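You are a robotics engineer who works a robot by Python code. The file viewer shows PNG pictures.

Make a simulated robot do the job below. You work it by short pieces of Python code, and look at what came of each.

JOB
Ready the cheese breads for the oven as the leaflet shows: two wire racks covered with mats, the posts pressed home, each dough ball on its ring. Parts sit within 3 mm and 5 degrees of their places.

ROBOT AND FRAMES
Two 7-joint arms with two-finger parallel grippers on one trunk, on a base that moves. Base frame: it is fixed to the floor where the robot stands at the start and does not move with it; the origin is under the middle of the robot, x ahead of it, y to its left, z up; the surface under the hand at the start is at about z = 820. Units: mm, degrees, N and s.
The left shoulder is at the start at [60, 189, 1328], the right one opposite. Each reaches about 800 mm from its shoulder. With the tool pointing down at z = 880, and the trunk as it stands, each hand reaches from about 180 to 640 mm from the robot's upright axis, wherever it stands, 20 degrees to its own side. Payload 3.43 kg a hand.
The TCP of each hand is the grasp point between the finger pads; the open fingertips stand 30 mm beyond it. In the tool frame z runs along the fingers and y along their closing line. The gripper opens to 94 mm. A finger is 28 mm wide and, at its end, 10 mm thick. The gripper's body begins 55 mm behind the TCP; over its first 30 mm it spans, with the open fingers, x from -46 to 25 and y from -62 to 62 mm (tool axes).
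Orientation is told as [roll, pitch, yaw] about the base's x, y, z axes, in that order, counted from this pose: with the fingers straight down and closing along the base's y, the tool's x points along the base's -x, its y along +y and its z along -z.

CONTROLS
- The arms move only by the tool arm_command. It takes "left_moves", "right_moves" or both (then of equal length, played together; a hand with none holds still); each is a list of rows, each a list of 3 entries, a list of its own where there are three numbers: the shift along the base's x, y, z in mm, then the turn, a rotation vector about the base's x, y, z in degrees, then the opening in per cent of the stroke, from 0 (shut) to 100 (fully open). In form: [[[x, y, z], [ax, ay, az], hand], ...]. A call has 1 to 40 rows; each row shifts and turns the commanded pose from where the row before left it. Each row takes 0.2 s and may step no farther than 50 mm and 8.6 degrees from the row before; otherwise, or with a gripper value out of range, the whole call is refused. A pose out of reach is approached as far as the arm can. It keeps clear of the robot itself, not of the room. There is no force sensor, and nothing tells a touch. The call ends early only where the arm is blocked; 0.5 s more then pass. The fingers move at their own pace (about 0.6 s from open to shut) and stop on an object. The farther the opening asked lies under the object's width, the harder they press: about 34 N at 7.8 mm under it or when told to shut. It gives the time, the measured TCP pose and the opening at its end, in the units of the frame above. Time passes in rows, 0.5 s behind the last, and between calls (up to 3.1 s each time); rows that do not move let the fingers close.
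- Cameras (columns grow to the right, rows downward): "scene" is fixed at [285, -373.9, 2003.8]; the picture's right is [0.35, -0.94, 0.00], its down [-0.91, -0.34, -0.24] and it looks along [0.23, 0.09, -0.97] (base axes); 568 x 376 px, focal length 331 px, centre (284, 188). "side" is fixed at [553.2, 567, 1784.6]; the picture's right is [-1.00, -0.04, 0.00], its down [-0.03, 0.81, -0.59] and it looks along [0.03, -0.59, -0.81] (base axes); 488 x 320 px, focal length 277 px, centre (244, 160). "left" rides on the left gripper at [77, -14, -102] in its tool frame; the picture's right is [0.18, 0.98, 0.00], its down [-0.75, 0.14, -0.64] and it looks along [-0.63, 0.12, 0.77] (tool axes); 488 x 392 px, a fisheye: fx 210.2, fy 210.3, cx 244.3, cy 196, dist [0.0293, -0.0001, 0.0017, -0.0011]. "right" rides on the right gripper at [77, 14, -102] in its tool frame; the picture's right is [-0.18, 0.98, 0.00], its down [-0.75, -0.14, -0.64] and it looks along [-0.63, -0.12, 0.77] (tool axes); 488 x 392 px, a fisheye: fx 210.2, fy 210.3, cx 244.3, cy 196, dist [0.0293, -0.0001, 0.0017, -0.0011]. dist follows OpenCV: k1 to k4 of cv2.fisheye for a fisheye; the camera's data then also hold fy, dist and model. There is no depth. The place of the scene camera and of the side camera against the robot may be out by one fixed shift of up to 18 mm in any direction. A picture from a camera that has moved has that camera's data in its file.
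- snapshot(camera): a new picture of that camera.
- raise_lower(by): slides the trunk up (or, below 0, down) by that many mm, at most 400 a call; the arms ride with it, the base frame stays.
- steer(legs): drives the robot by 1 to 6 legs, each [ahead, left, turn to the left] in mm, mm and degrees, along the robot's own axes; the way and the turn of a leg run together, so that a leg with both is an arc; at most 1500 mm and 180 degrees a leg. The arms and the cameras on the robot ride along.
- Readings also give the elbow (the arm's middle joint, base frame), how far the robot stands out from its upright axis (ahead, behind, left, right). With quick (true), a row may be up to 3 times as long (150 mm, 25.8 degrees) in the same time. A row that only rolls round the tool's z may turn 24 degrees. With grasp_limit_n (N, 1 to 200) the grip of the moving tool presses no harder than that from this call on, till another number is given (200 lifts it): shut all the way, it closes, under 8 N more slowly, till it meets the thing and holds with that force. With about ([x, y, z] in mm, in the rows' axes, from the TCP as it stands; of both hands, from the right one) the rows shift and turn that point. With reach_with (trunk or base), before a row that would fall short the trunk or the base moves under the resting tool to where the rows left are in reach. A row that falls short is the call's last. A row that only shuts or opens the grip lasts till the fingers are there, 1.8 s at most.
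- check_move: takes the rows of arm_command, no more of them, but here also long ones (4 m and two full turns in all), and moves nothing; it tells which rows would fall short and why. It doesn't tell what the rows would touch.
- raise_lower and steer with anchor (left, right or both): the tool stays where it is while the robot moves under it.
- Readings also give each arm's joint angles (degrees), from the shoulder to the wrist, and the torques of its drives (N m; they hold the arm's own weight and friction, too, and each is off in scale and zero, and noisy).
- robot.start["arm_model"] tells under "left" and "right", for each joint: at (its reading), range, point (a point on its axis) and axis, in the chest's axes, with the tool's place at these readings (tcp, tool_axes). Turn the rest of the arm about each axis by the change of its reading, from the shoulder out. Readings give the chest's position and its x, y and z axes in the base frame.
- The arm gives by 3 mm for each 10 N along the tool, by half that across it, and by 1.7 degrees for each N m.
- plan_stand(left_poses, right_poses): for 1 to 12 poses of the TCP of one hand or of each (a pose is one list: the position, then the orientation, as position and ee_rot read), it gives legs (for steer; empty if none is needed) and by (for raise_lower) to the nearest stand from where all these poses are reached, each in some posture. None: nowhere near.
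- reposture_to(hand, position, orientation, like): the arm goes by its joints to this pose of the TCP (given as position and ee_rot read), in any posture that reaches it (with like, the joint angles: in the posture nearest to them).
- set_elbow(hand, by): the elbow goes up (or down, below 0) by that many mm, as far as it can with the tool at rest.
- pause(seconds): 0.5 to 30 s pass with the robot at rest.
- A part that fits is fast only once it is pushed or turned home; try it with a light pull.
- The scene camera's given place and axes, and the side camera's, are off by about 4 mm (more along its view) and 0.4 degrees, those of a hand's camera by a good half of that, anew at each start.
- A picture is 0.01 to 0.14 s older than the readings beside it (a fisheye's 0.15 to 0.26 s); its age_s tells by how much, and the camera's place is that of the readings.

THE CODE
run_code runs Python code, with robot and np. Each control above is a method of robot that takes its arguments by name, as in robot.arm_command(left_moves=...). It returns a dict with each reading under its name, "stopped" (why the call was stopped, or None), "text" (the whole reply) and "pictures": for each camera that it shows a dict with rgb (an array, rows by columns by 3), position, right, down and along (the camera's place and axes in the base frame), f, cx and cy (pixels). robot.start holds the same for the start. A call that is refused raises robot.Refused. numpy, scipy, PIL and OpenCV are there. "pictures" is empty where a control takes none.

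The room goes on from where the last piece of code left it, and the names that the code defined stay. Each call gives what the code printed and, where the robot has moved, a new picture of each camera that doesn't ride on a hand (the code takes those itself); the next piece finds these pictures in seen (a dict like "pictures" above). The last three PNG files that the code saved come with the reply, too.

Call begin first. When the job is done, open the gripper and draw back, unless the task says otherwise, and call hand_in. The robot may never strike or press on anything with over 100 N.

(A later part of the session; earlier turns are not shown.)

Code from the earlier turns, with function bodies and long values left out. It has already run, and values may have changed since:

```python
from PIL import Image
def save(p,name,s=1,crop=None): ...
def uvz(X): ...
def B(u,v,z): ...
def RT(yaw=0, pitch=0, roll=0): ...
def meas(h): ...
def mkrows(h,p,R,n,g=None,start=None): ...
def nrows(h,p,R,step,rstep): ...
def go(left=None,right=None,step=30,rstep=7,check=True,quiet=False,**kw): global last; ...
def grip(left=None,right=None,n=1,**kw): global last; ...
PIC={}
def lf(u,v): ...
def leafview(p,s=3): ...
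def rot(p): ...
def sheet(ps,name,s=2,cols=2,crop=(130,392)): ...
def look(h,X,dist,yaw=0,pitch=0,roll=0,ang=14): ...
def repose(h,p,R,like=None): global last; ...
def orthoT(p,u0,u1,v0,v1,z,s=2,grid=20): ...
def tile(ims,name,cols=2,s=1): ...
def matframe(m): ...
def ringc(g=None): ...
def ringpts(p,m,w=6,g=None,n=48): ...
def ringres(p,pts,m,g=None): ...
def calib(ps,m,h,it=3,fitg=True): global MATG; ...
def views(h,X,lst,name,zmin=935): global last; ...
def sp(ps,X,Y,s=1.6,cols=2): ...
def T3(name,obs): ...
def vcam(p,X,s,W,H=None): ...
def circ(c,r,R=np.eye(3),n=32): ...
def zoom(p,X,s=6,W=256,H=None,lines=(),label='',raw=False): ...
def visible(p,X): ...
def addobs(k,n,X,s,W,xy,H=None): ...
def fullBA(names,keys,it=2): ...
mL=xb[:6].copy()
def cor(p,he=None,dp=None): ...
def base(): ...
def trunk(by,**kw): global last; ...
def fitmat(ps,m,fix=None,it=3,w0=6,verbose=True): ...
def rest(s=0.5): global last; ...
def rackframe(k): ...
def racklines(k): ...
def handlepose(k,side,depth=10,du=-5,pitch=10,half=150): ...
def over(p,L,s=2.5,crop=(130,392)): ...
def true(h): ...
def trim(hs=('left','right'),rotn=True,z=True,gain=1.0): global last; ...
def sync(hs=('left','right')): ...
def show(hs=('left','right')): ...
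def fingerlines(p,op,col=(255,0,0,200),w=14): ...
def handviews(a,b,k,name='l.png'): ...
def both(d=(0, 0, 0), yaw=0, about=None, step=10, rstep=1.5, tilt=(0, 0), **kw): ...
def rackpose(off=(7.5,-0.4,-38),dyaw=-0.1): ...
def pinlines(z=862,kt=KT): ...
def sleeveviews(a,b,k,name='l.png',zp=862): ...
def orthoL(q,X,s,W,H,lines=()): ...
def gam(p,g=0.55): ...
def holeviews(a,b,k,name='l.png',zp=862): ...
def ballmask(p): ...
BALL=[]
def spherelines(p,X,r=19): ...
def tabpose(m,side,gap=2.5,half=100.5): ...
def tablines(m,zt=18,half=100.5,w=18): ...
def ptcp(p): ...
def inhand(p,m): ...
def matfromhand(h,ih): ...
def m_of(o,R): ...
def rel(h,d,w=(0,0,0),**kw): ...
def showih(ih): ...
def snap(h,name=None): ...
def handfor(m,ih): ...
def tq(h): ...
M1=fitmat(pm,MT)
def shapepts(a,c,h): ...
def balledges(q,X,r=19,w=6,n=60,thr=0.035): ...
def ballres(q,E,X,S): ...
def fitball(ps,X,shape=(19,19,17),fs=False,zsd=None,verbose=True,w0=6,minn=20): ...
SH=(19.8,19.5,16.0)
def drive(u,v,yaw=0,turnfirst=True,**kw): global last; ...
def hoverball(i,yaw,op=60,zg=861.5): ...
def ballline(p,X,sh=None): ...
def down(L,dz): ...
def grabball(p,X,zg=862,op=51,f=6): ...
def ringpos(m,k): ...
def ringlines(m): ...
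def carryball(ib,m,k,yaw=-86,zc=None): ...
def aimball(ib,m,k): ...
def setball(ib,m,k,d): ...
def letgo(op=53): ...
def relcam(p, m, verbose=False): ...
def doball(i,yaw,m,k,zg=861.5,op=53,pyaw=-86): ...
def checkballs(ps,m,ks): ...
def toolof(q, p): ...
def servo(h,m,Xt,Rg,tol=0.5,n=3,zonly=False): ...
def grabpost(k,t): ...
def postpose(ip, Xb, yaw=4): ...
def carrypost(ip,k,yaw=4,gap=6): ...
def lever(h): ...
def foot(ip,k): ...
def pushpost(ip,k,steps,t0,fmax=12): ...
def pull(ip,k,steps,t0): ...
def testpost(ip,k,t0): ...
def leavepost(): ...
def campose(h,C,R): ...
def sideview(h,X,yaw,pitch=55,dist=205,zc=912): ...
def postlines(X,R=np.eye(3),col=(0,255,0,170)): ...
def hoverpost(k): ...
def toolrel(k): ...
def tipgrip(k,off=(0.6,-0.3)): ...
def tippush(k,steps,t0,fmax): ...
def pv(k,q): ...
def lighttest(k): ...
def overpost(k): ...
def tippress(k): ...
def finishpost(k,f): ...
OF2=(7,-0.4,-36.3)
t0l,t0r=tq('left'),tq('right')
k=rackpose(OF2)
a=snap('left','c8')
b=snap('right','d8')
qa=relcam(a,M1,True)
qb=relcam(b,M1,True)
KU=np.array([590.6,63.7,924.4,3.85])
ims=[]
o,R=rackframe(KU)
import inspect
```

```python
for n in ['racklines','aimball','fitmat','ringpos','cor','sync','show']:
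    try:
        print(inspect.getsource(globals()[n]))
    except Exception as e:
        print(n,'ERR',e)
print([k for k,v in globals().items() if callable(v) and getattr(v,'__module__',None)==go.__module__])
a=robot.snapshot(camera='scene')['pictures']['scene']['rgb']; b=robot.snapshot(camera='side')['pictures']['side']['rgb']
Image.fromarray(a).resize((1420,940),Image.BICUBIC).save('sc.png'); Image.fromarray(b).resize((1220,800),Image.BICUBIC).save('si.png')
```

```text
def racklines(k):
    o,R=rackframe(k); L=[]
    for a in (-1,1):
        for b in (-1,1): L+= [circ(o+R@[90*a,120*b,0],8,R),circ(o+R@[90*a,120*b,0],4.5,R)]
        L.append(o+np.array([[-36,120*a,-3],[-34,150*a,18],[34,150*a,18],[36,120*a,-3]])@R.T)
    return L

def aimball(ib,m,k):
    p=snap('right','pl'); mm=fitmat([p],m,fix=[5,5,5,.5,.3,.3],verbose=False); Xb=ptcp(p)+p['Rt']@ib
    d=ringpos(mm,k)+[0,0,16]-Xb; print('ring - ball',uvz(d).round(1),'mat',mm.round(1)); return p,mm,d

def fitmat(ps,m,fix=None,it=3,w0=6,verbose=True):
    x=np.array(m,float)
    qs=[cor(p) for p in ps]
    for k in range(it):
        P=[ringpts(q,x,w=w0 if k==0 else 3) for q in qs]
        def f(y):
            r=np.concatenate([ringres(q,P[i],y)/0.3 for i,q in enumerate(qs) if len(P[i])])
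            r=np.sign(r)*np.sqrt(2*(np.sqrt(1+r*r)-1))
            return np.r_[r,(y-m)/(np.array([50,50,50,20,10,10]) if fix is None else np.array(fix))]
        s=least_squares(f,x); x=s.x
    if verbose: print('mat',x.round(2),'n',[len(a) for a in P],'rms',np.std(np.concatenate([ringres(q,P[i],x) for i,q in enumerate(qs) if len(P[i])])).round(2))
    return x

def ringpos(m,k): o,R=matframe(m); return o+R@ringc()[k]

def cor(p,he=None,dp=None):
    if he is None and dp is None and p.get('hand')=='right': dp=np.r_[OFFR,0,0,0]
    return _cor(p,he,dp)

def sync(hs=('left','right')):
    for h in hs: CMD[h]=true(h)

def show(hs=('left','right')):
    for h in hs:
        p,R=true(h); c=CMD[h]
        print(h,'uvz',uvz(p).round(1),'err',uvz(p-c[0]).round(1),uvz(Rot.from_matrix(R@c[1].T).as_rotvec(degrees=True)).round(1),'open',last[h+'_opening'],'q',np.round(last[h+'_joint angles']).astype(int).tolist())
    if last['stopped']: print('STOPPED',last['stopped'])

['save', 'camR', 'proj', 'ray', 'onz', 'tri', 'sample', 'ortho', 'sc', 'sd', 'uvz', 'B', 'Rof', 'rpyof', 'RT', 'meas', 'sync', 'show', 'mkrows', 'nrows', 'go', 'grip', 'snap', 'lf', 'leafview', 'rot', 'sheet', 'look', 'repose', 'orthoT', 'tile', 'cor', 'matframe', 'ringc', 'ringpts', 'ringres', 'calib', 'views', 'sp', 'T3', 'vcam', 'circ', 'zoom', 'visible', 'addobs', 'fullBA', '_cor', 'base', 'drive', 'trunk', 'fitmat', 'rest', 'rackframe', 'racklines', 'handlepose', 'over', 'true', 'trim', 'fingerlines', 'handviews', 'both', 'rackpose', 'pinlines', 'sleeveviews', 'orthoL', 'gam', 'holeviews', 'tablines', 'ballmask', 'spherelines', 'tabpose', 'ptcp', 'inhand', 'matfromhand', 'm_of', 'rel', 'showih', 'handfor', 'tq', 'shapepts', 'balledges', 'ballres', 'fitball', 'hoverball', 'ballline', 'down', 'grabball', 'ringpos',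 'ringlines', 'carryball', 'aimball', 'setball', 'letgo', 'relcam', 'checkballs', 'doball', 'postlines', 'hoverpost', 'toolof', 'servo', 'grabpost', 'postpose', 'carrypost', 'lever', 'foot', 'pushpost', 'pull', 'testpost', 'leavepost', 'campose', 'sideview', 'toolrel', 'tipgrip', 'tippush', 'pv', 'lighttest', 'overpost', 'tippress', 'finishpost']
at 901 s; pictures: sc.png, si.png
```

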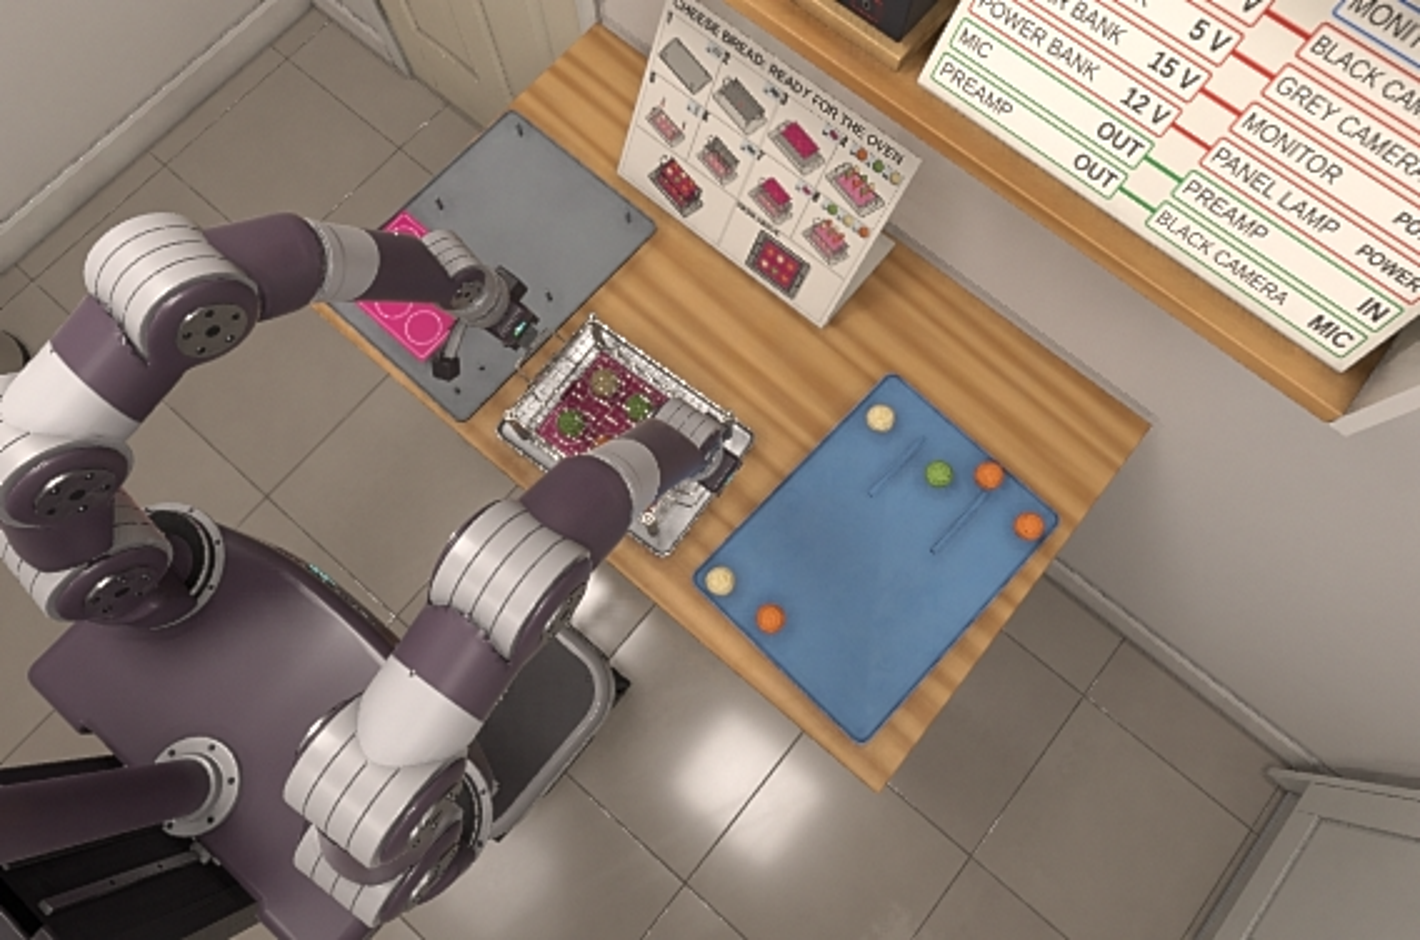

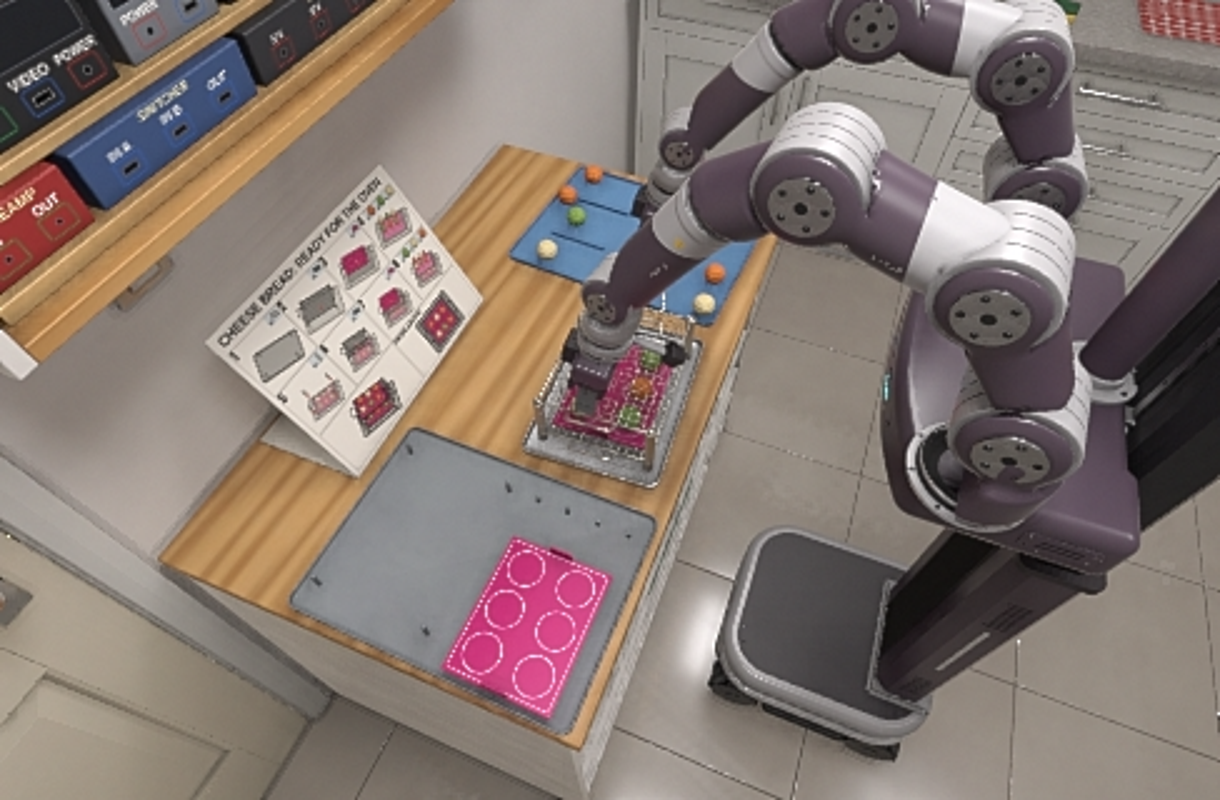

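```python
go(left=(B(540,260,1040),RT(0,0)),right=(B(520,-170,1040),RT(0,0)))
drive(112,100,0)
grip(left=17)
p,R=tabpose(mL,1)
go(left=(p*[1,1,0]+[0,0,1000],R))
go(left=(p+[0,0,45],R)); trim(['left']); rest()
p=snap('left','m2a'); m=fitmat([p],mL,fix=[10,10,3,3,.5,.5]); save(over(p,tablines(m),2.5,(0,392)),'l.png')
```

```text
left uvz [ 541.5  262.3 1041. ] err [1.5 2.3 1. ] [ 0.1 -0.1  0.2] open 19.0 q [1, 28, 32, 85, 0, 35, -1]
right uvz [ 522.2 -170.7 1039.6] err [ 2.2 -0.7 -0.4] [ 0.2 -0.2  0. ] open 18.9 q [7, 22, 39, 84, 0, 34, -7]
base [106.  100.5   0.3] stands [523.0, 262.0, 260.0, 282.0] chest z 1257.6
left uvz [ 584.9  299.7 1040.1] err [0. 0. 0.] [0. 0. 0.] open 19.0 q [1, 28, 32, 85, 0, 35, -1]
right uvz [ 565.8 -131.  1039.8] err [0. 0. 0.] [0. 0. 0.] open 18.9 q [6, 22, 39, 84, 0, 34, -6]
left uvz [ 584.5  299.3 1040.5] err [-0.4 -0.4  0.4] [ 0.1  0.1 -0. ] open 16.0 q [1, 28, 32, 85, 0, 35, -1]
left uvz [ 562.9  577.1 1000.3] err [0.7 2.  0.3] [-0.1 -0.4 -0.1] open 16.0 q [36, 47, 24, 66, 0, 42, -38]
left uvz [562.4 574.8 912.4] err [ 0.2 -0.2 -0.9] [-0.2 -0.3 -0.1] open 16.0 q [36, 60, 26, 59, 0, 36, -38]
left uvz [563.4 576.4 913.6] err [1.3 1.3 0.3] [ 0.1  0.1 -0.2] open 16.0 q [36, 59, 25, 59, -1, 36, -37]
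mat [559.56 474.63 835.28  -1.29   0.1   -0.11] n [269] rms 0.11
at 911 s; pictures: scene, side, l.png
```

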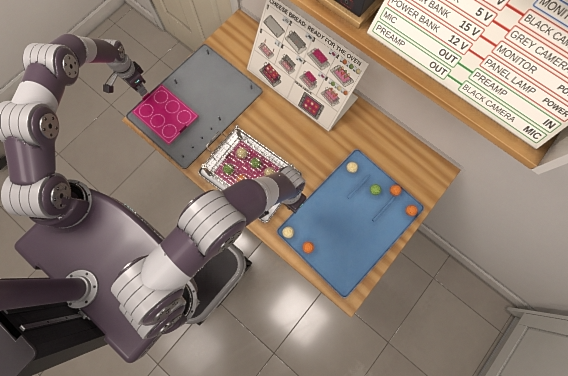

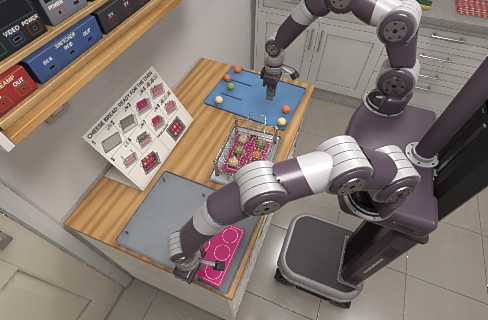

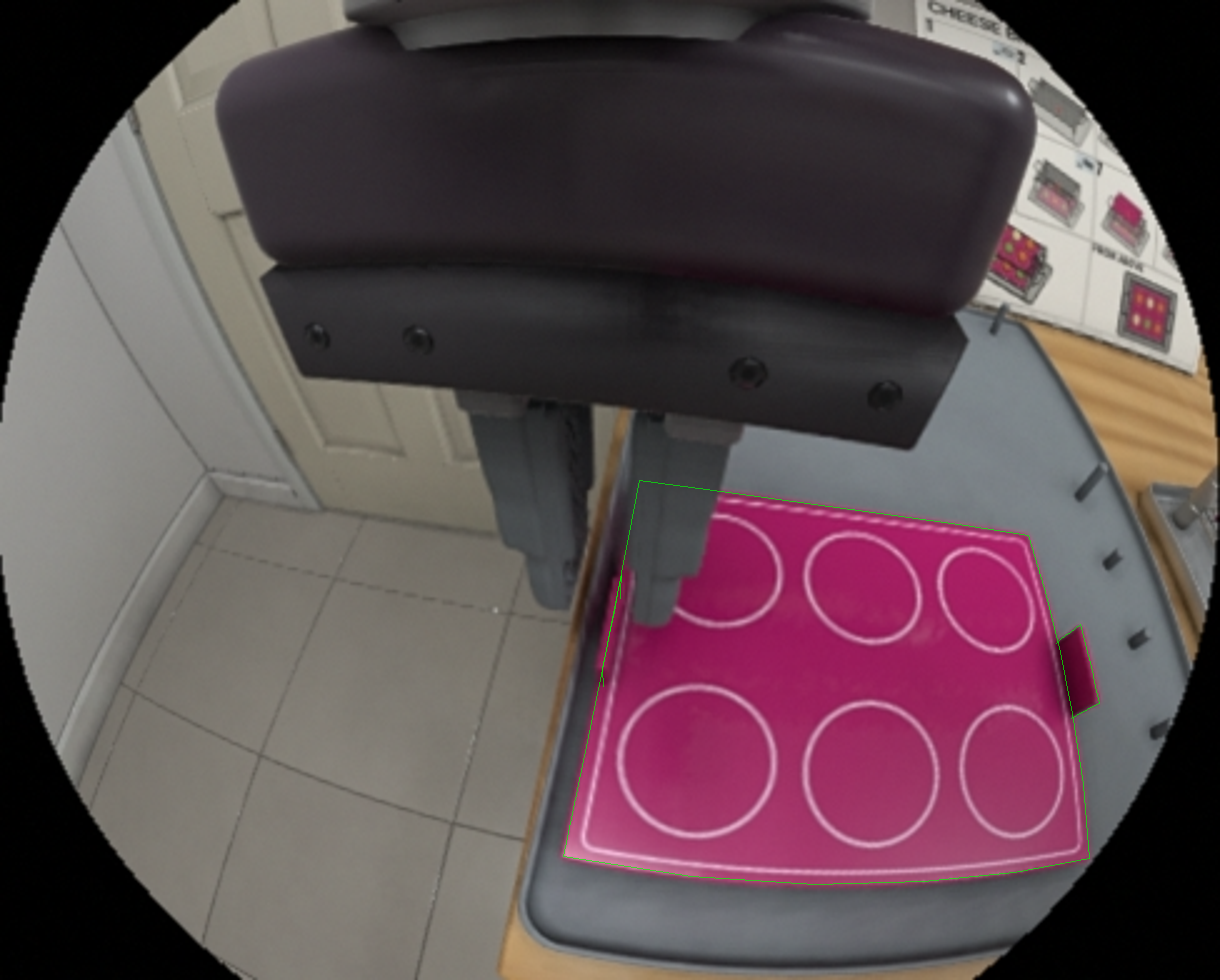

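```python
mL=m.copy(); mL[4:]=0; mL[2]=835.4
pt,Rg=tabpose(mL,1)
go(left=(pt+[0,0,22],Rg),step=10,quiet=True)
p,q,t,Rt=servo('left',mL,pt+[0,0,22],Rg,tol=0.6,n=2)
t0=tq('left')
rel('left',[0,0,pt[2]-t[2]+3],step=5); rest()
p,q,t,Rt=servo('left',mL,pt,Rg,tol=0.6,n=2); print((tq('left')-t0).round(1))
m=fitmat([p],mL,fix=[10,10,3,3,.5,.5]); showih(inhand(p,m))
tile([zoom(p,pt-[0,0,25],5,700,600,lines=tablines(m)),zoom(p,pt-[0,0,25],5,700,600)],'l.png')
```

```text
servo [-1.2  0.2 -0.9] [-0.25 -0.36  0.14]
 servo [ 0.8 -1.1  0.4] [ 0.19 -0.07 -0.36]
 servo [ 1.3 -0.5  0.4] [ 0.03  0.09 -0.04]
left uvz [561.2 575.8 873.4] err [-0.3  1.5  2.6] [0.1 0.1 0.2] open 16.0 q [36, 66, 25, 55, 0, 34, -38]
 servo [ 1.3 -0.3 -5.4] [ 0.06  0.08 -0.04]
 servo [ 0.1  0.8 -0.7] [ 0.06  0.08 -0.04]
 servo [-0.9  0.1 -0.4] [ 0.07  0.07 -0.03]
[-0.4  0.3  0.1 -0.1  0.  -0.   0. ]
mat [559.43 474.25 834.56  -1.32   0.1   -0.12] n [263] rms 0.11
in hand [   1.  -100.4   33. ] [ 0.07  0.07 -0.03]
at 919 s; pictures: scene, side, l.png
```

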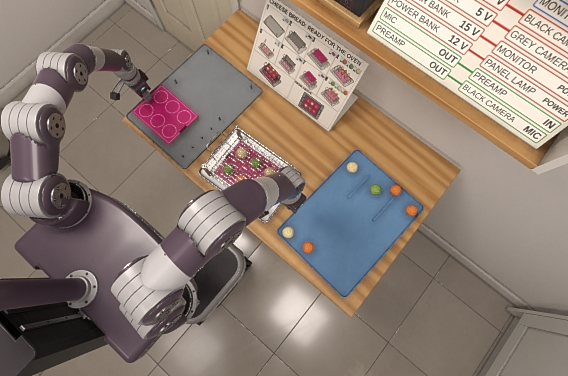

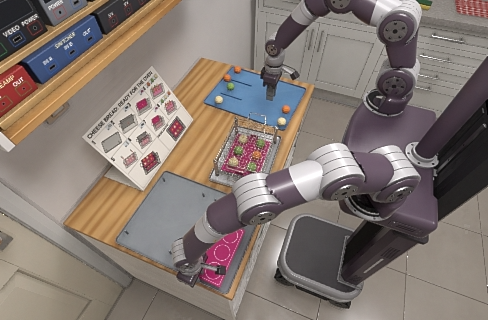

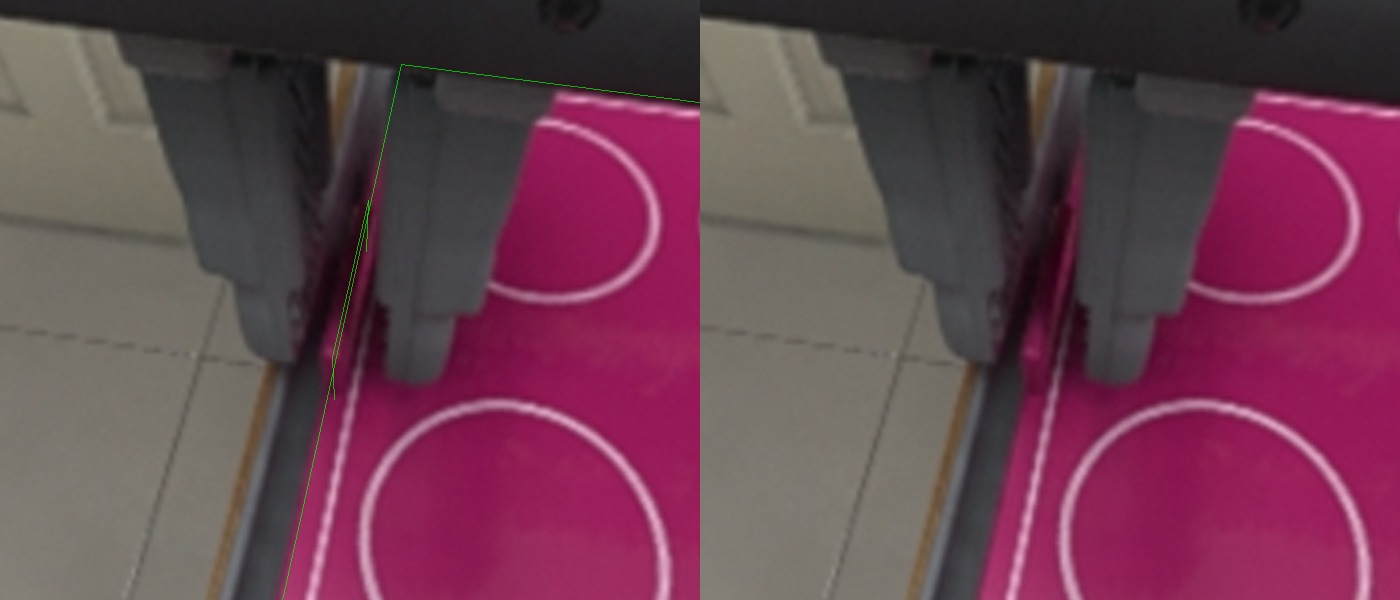

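```python
grip(left=0,grasp_limit_n=200); rest()
p=snap('left','m2g'); m=fitmat([p],mL,fix=[10,10,3,3,2,2]); ih=inhand(p,m); showih(ih)
rel('left',[0,0,12],step=3); rest()
p=snap('left','m2h'); m=fitmat([p],matfromhand('left',ih),fix=[10,10,5,3,3,3]); ih=inhand(p,m); showih(ih)
rel('left',[0,0,30],step=8); rest()
p=snap('left','m2i'); m=fitmat([p],matfromhand('left',ih),fix=[10,10,5,3,3,3]); ih=inhand(p,m); showih(ih)
save(over(p,tablines(m),2.5),'l.png')
```

```text
left uvz [563.2 575.6 868. ] err [0.5 0.8 2.7] [0.2 0.2 0.2] open 3.1 q [36, 67, 24, 54, 0, 34, -37]
mat [559.59 473.66 834.55  -1.33   0.05  -0.11] n [270] rms 0.12
in hand [   1.1 -101.3   32.9] [ 0.06  0.05 -0.02]
left uvz [562.8 576.1 880. ] err [0.1 1.3 2.7] [0.3 0.2 0.2] open 3.1 q [36, 65, 25, 56, 0, 34, -37]
mat [558.05 475.23 845.22  -1.38   0.62  -0.07] n [273] rms 0.12
in hand [   1.1 -101.2   33.5] [ 0.38  0.05 -0.02]
left uvz [562.9 575.9 909.3] err [0.2 1.1 2. ] [0.3 0.2 0.2] open 3.1 q [36, 60, 26, 59, 0, 35, -37]
mat [558.43 474.16 874.96  -1.29   0.58  -0.04] n [274] rms 0.12
in hand [   1.1 -101.2   33.7] [ 0.45  0.04 -0.02]
at 923 s; pictures: scene, side, l.png
```

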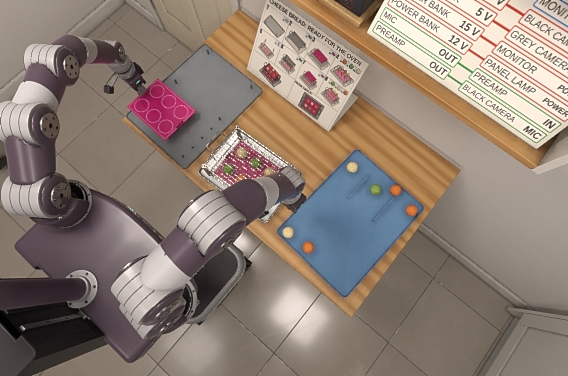

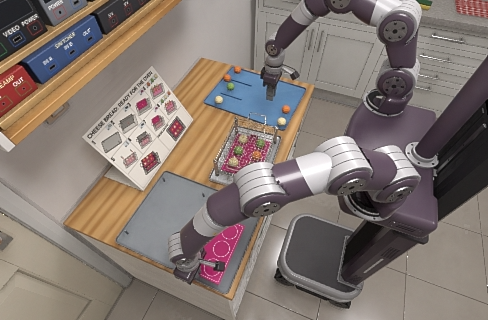

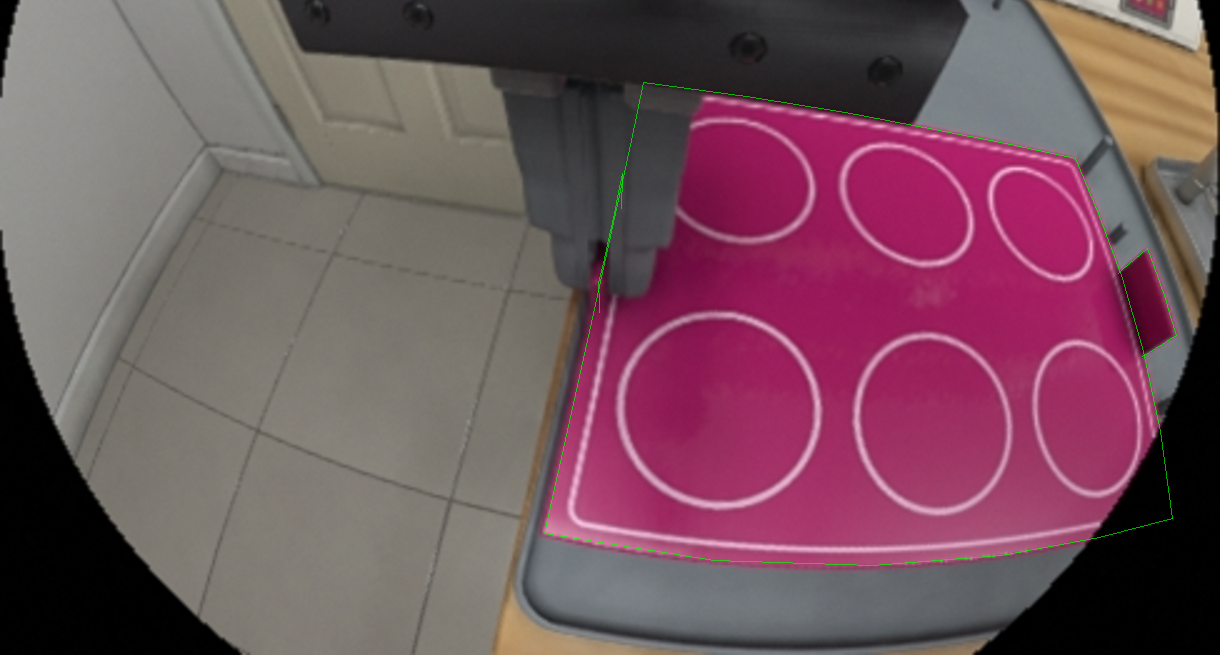

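```python
go(right=(B(540,-220,1050),RT(0,0)),quiet=True)
m=matfromhand('left',ih); m[2]=985; m[4:]=0
go(left=handfor(m,ih),step=20)
M2=np.array([590.6,64.8,927.,3.65,0,0])
m=M2.copy(); m[2]=985
go(left=handfor(m,ih),step=25); 
m[2]=950
go(left=handfor(m,ih),step=8); rest()
p=snap('left','m2j'); m=fitmat([p],matfromhand('left',ih),fix=[10,10,5,3,3,3]); ih=inhand(p,m); showih(ih)
k=np.r_[M2[:2],924.4,M2[3]]
save(over(p,tablines(m)+racklines(k),2.5),'l.png')
```

```text
left uvz [ 563.8  576.7 1020.8] err [0.9 0.5 2.9] [ 0.3  0.2 -0.1] open 3.1 q [36, 45, 24, 67, 0, 44, -38]
left uvz [ 583.7  167.  1021.5] err [-1.5  0.8  3.6] [ 0.1  0.2 -0.2] open 3.1 q [-16, 34, 30, 80, 1, 35, 19]
left uvz [584.6 166.  986.7] err [-0.6 -0.1  3.8] [0.2 0.3 0. ] open 3.1 q [-17, 39, 32, 78, 1, 32, 20]
mat [589.81  65.05 947.17   3.68   0.73   0.14] n [274] rms 0.11
in hand [   1.  -101.    39.8] [ 1.01 -0.   -0.01]
at 933 s; pictures: scene, side, l.png
```

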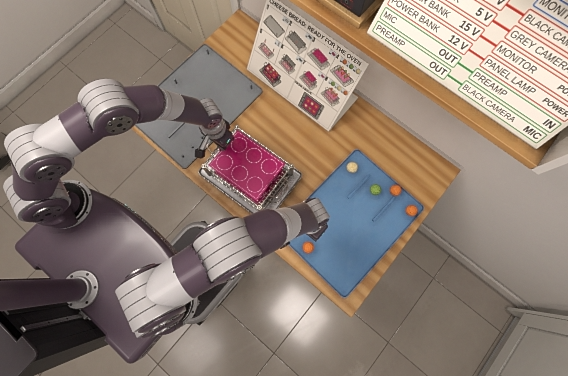

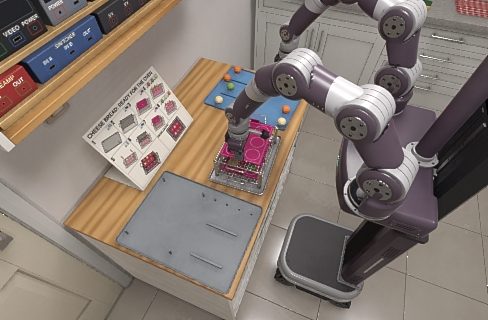

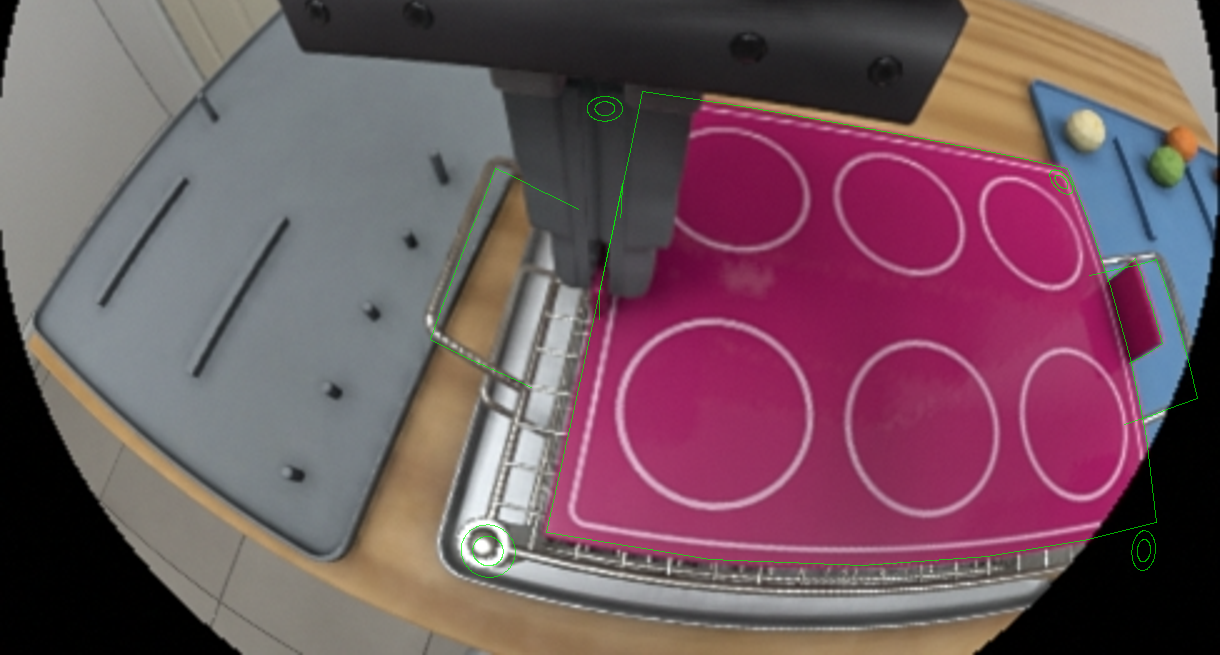

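```python
def matnow(name='mm',h='left'):
    global ih
    p=snap(h,name); m=fitmat([p],matfromhand(h,ih),fix=[10,10,5,3,3,3]); ih=inhand(p,m); showih(ih); return p,m
rel('left',B(1.5,0.5,-14),w=B(-0.6,-0.1,0),step=7); rest()
p,m=matnow(); t0=tq('left')
dz=m[2]-928.0
rel('left',[0,0,-dz],step=3); rest(); p,m=matnow(); print((tq('left')-t0).round(1))
for i in range(2):
    if m[2]<927.0: break
    rel('left',[0,0,-1.2],step=3); rest(); p,m=matnow(); print((tq('left')-t0).round(1))
save(over(p,tablines(m)+racklines(k),2.5),'l.png')
```

```text
left uvz [587.1 165.7 971.8] err [ 0.4 -0.9  2.9] [0.3 0.2 0. ] open 3.1 q [-16, 41, 32, 77, 1, 30, 19]
mat [591.56  65.24 931.87   3.74   0.33   0.01] n [275] rms 0.11
in hand [   1.  -101.    39.9] [ 1.05  0.   -0.01]
left uvz [586.5 166.9 966. ] err [-0.2  0.2  1. ] [0.3 0.1 0. ] open 3.1 q [-16, 41, 32, 76, 2, 30, 18]
mat [590.23  66.35 927.95   3.64   0.17  -0.01] n [275] rms 0.11
in hand [   1.1 -101.    39.8] [ 0.97  0.   -0.02]
[-0.3 -0.1  0.2 -0.1  0.   0.  -0. ]
left uvz [586.  166.6 965.5] err [-0.6 -0.   1.7] [0.4 0.  0. ] open 3.1 q [-16, 41, 32, 76, 1, 29, 19]
mat [590.47  64.34 927.03   3.69   0.06  -0.16] n [275] rms 0.12
in hand [   1.  -101.1   39.6] [ 0.85  0.01 -0.01]
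[-0.3  0.4  0.7  0.2 -0.1  0.1  0. ]
left uvz [585.1 167.5 965.3] err [-1.6  0.8  2.7] [0.4 0.  0. ] open 3.1 q [-16, 41, 32, 76, 2, 29, 18]
mat [590.54  64.34 927.02   3.68   0.05  -0.16] n [274] rms 0.12
in hand [   1.  -101.1   39.6] [ 0.84  0.01 -0.01]
[ 0.   1.   1.   0.2 -0.1 -0.2 -0.1]
at 938 s; pictures: scene, side, l.png
```

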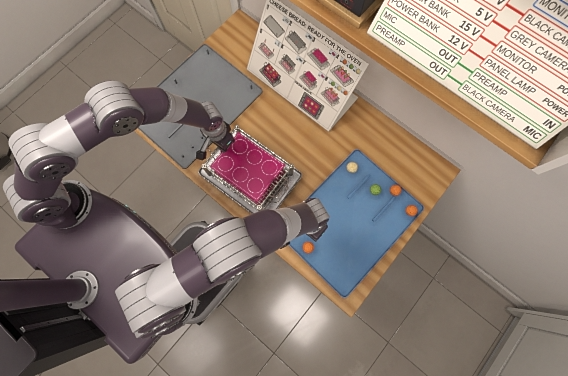

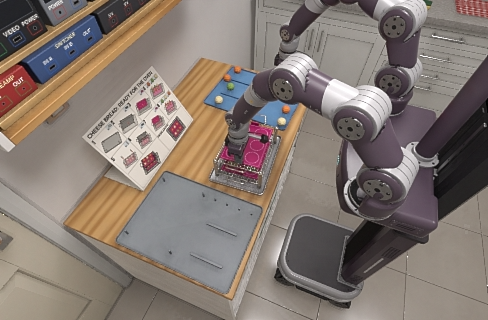

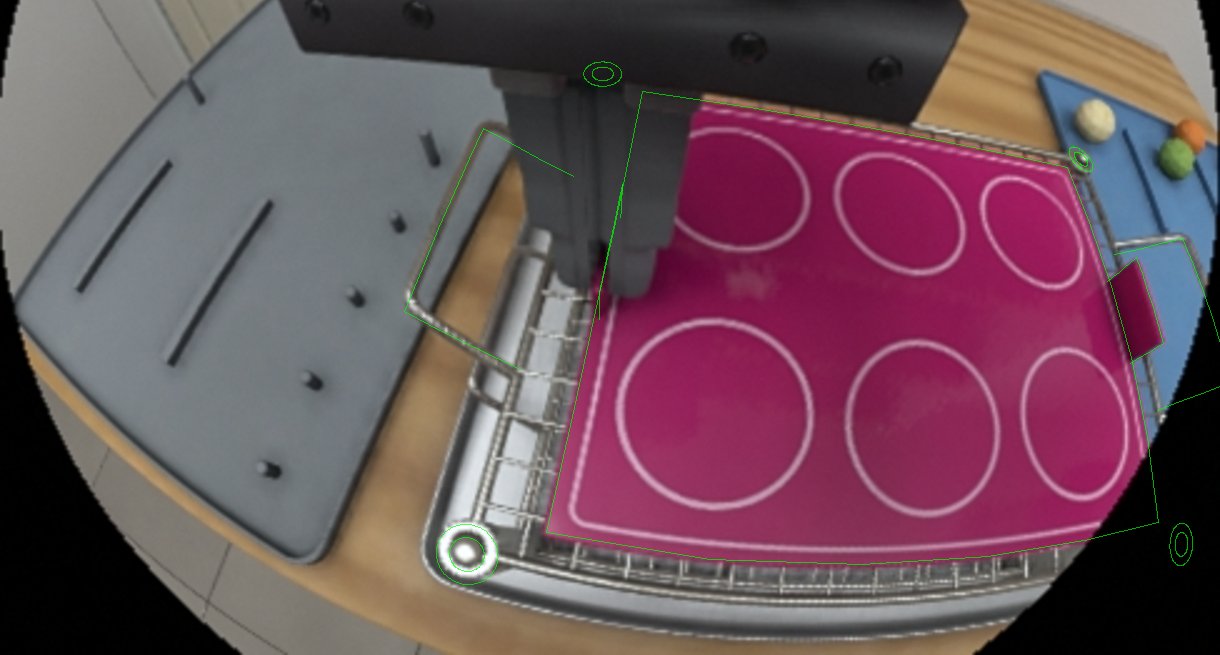

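```python
M2=np.array([590.5,64.4,927.,3.68,0,0]); k2=np.r_[M2[:2],924.4,M2[3]]
def sleevepics(ps,m,name='l.png',which=None):
    k=np.r_[m[:2],m[2]-2.6,m[3]]; o,R=rackframe(k); ims=[]
    for i,p in enumerate(ps):
        q=relcam(p,m)
        for nm,(a,b) in dict(NL=(-1,1),FL=(1,1),NR=(-1,-1),FR=(1,-1)).items():
            if which and nm not in which[i]: continue
            X=o+R@[90*a,120*b,0]; print(i,nm,'cam',uvz(q['position']-X).round(0))
            ims.append(orthoL(q,X,12,400,400,lines=[circ(X,8),np.array([X+B(-1,0,0),X+B(1,0,0)]),np.array([X+B(0,-1,0),X+B(0,1,0)])]))
    tile(ims,name,min(4,len(ims)))
o,R=rackframe(k2)
go(right=(B(600,-110,1020),RT(4,0)),quiet=True); rest(); r1=snap('right','r1')
go(right=(B(660,-90,1020),RT(4,0)),quiet=True); rest(); r2=snap('right','r2')
sleevepics([PIC['mm'],r1,r2],M2,which=[('NL','FR'),('NR','FR','NL'),('NR','FR','NL')])
save(over(r1,tablines(M2)+racklines(k2),2.5),'r.png')
```

```text
0 NL cam [ 15. -30. 144.]
0 FR cam [-180.  198.  144.]
1 NL cam [  32. -276.  198.]
1 NR cam [ 17. -37. 198.]
1 FR cam [-163.  -48.  198.]
2 NL cam [  89. -258.  199.]
2 NR cam [ 74. -18. 199.]
2 FR cam [-106.  -30.  199.]
at 942 s; pictures: scene, side, l.png, r.png
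```

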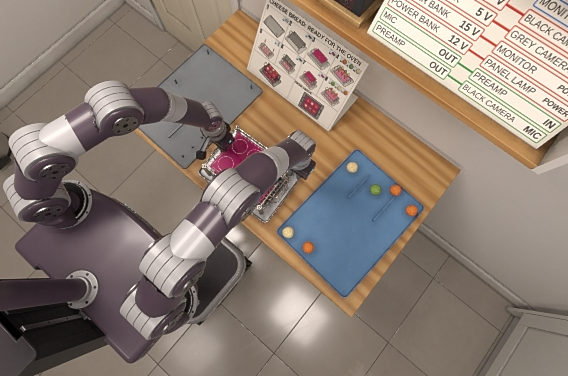

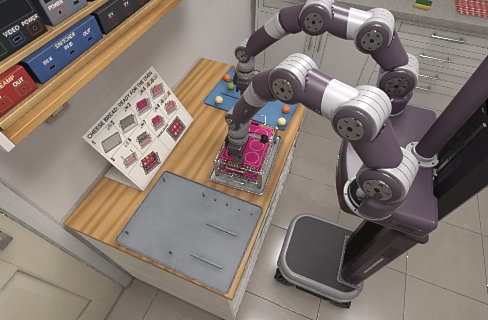

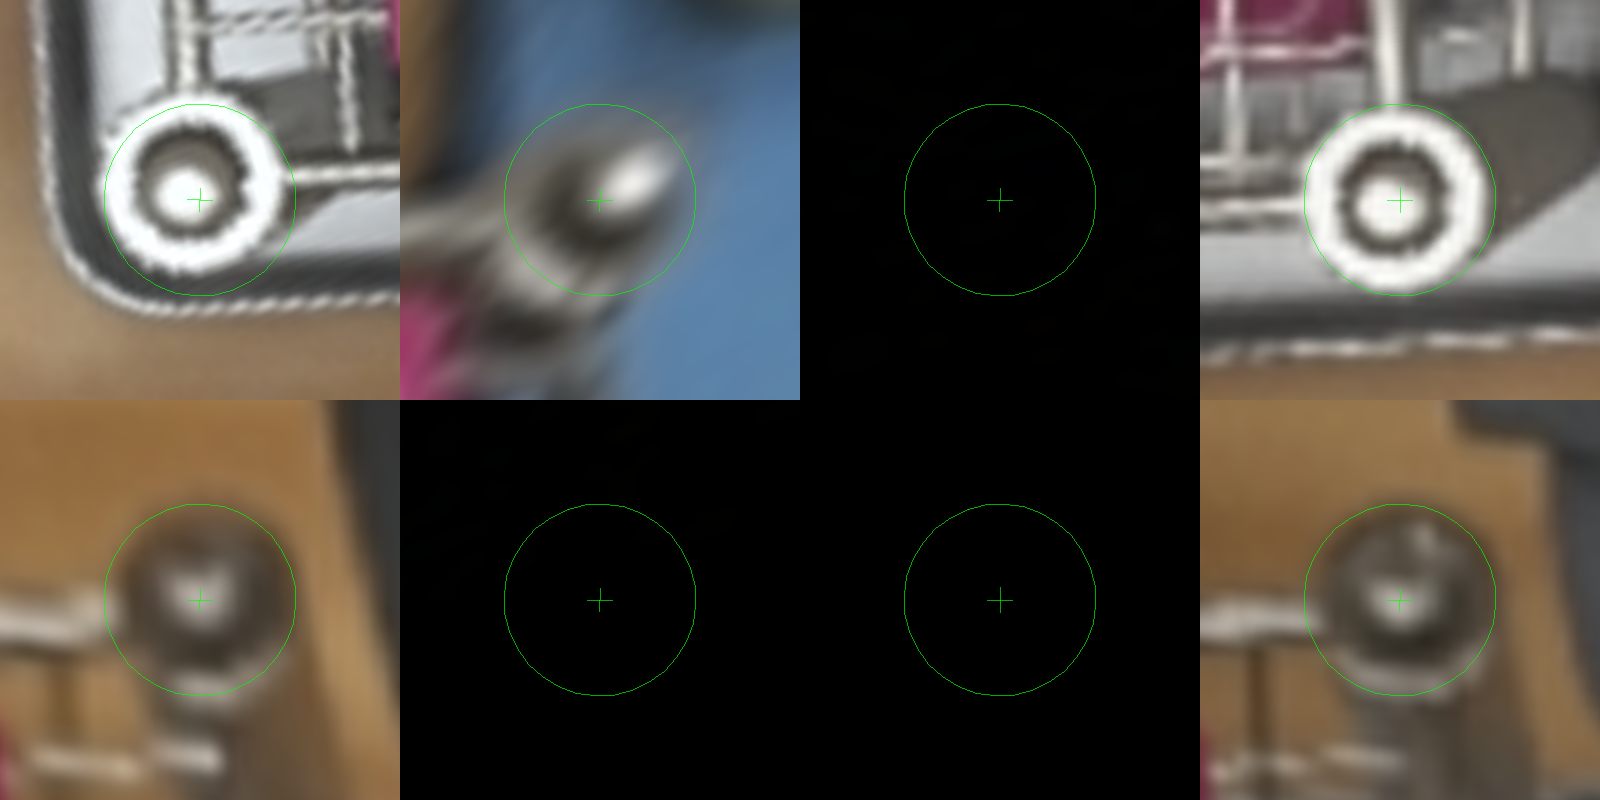

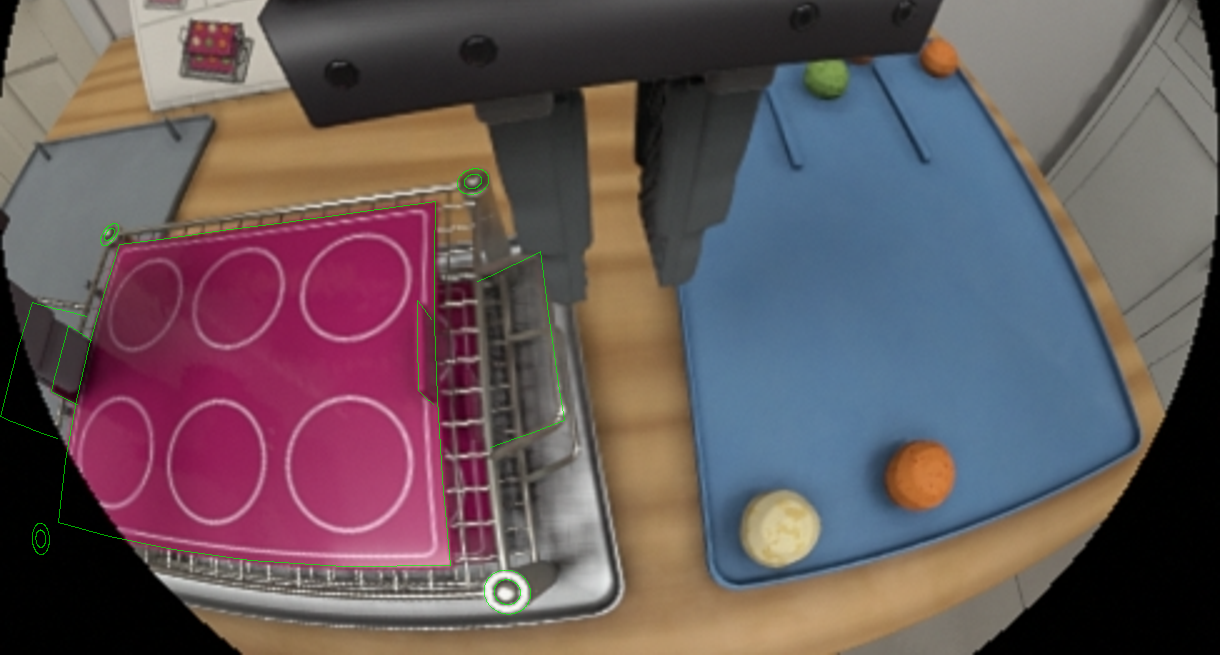

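```python
go(right=(B(560,-200,1040),RT(0,0)),quiet=True)
grip(left=15); rest()
rel('left',[0,0,30],step=6,quiet=True); rest(); l1=snap('left','l1'); fitmat([l1],M2,fix=[5,5,5,2,1,1])
go(left=(B(570,200,1030),RT(4,0)),quiet=True); rest(); l2=snap('left','l2'); fitmat([l2],M2,fix=[5,5,5,2,1,1])
go(right=(B(600,-90,1010),RT(4,0)),quiet=True); rest(); r1=snap('right','r1'); fitmat([r1],M2,fix=[5,5,5,2,1,1])
sleevepics([l1,l2,r1],M2,which=[('NL','FR'),('NL','FL','FR'),('NR','FR','FL')])
save(over(l2,tablines(M2)+racklines(k2),2.5),'r.png'); show()
```

```text
left uvz [586.2 167.  964.3] err [-0.5  0.4  1.7] [0.3 0.1 0. ] open 14.3 q [-16, 42, 32, 76, 1, 30, 19]
mat [591.31  65.49 927.     3.64   0.21  -0.2 ] n [269] rms 0.11
mat [590.09  65.9  927.38   3.69   0.04  -0.18] n [288] rms 0.12
mat [589.32  64.52 926.43   3.69   0.24   0.16] n [288] rms 0.11
0 NL cam [ 15. -32. 174.]
0 FR cam [-180.  196.  174.]
1 NL cam [ -1.  -1. 210.]
1 FL cam [-180.  -13.  210.]
1 FR cam [-196.  227.  210.]
2 FL cam [-151. -269.  186.]
2 NR cam [ 13. -17. 186.]
2 FR cam [-167.  -29.  186.]
left uvz [ 568.6  199.7 1032.1] err [-1.4 -0.3  2.1] [0.3 0.1 0.1] open 14.3 q [-13, 28, 32, 86, 0, 33, 18]
right uvz [ 598.2  -88.  1005.9] err [-1.8  2.  -4.1] [-0.1  0.1  0.1] open 18.9 q [0, 33, 36, 76, 0, 35, -4]
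at 950 s; pictures: scene, side, l.png, r.png
```

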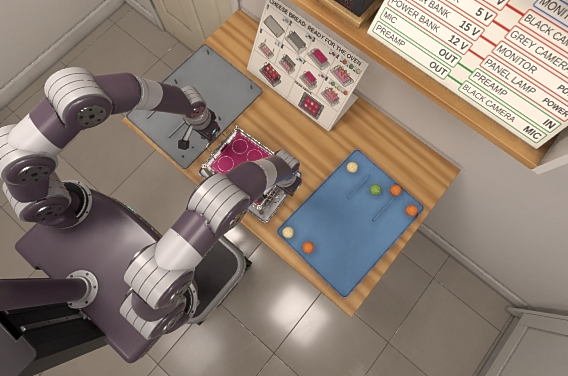

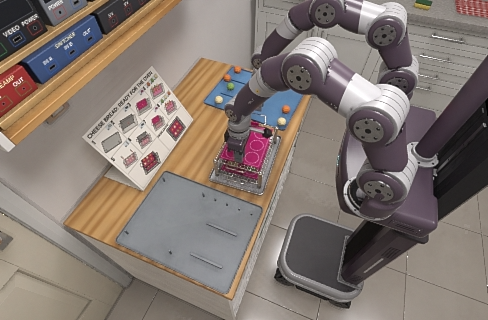

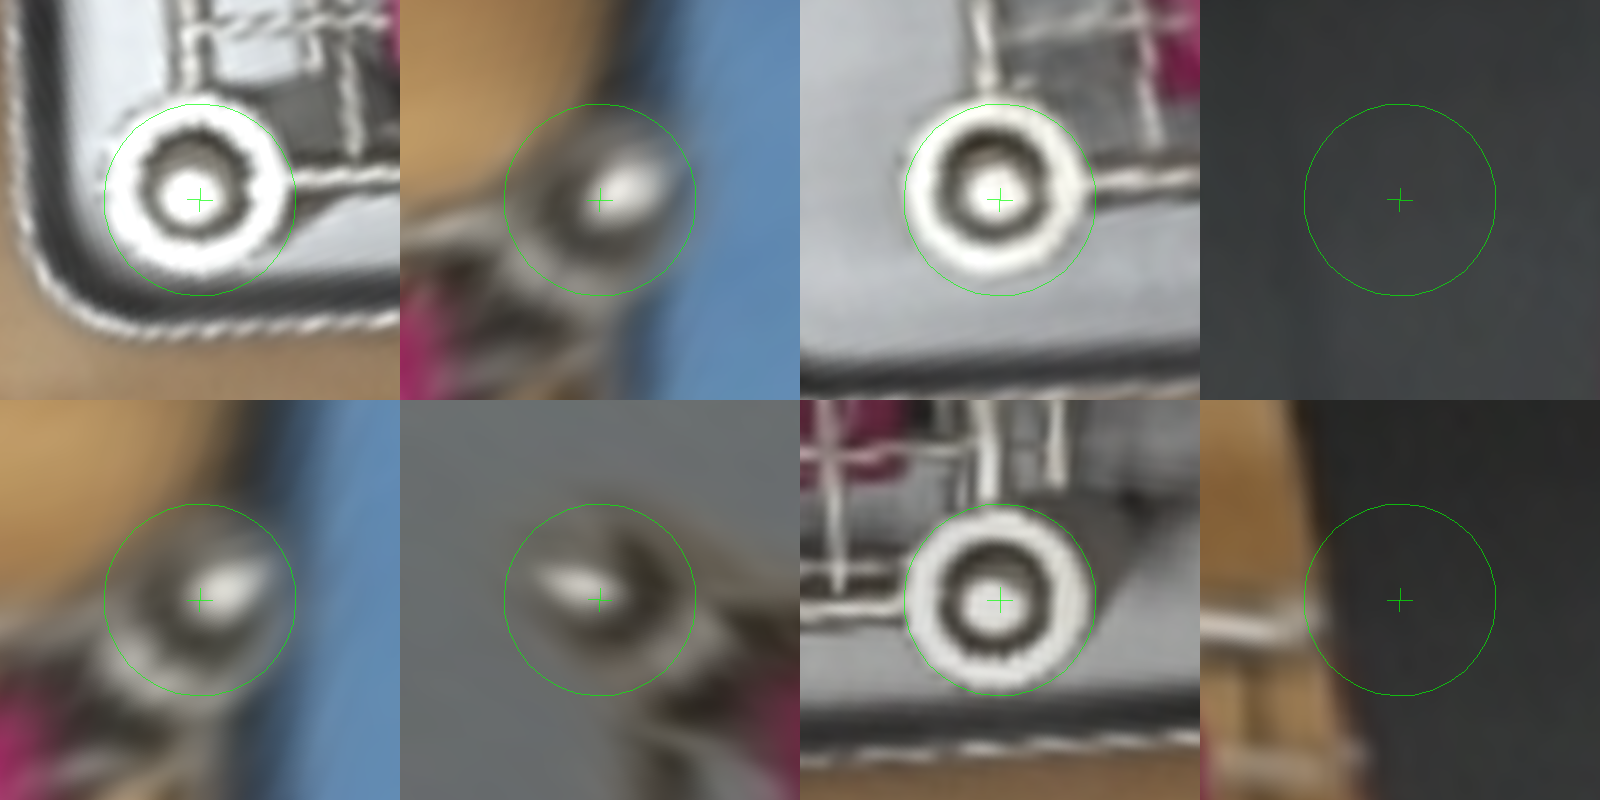

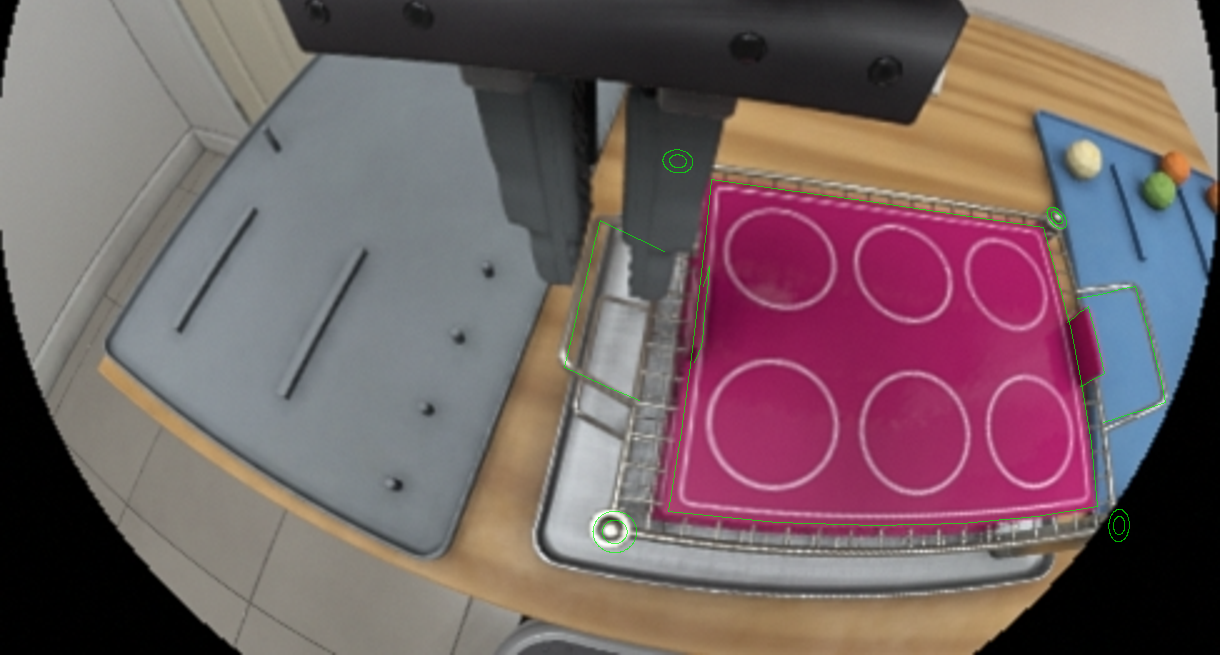

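```python
print({i:(BALL[i][0],uvz(BALL[i][1]).round(1)) for i in (0,1,8,9,10,11)}, SH)
go(left=(B(480,440,1060),RT(10,0)),quiet=True)
grip(right=53)
go(right=(B(560,-230,1030),RT(0,0)),quiet=True)
go(right=(B(570,-230,950),RT(0,0)),quiet=True); rest(); a=snap('right','n1')
go(right=(B(530,-250,930),RT(-20,0)),quiet=True); rest(); b=snap('right','n2')
for i in (0,1):
    x=fitball([a,b],BALL[i][1],SH,zsd=0.5)
def fing(X,yaw,op=53,w=14):
    R=RT(yaw,0); g=op*0.94/2; L=[]
    for s in (-1,1): L.append(X*[1,1,0]+[0,0,833]+np.array([[-w,s*g,0],[w,s*g,0],[w,s*(g+10),0],[-w,s*(g+10),0],[-w,s*g,0]])@R.T)
    return L
X=(BALL[0][1]+BALL[1][1])/2*[1,1,0]+[0,0,833]
save(orthoL(cor(a),X,6,1200,700,lines=fing(BALL[0][1],-45)+fing(BALL[1][1],0)+[(l,(255,0,0,200)) for l in fing(BALL[0][1],-3)]),'l.png')
```

```text
{0: ('C', array([ 514.8, -181.2,  840. ])), 1: ('O', array([ 519.8, -267.6,  840. ])), 8: ('O', array([ 857., -466.,  840.])), 9: ('O', array([ 882.7, -381.3,  840. ])), 10: ('G', array([ 837. , -324.7,  840. ])), 11: ('C', array([ 851.4, -208.1,  840. ]))} (19.8, 19.5, 16.0)
right uvz [ 598.1  -87.4 1006.7] err [-1.9  2.6 -3.3] [-0.2  0.2  0.1] open 50.2 q [0, 33, 36, 76, 0, 35, -4]
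ball [ 514.5 -181.7  840.3] [19.8 19.5 16. ] views 2 pts 120 mad 0.52
ball [ 519.7 -267.7  839.8] [19.8 19.5 16. ] views 2 pts 120 mad 0.46
at 959 s; pictures: scene, side, l.png
```

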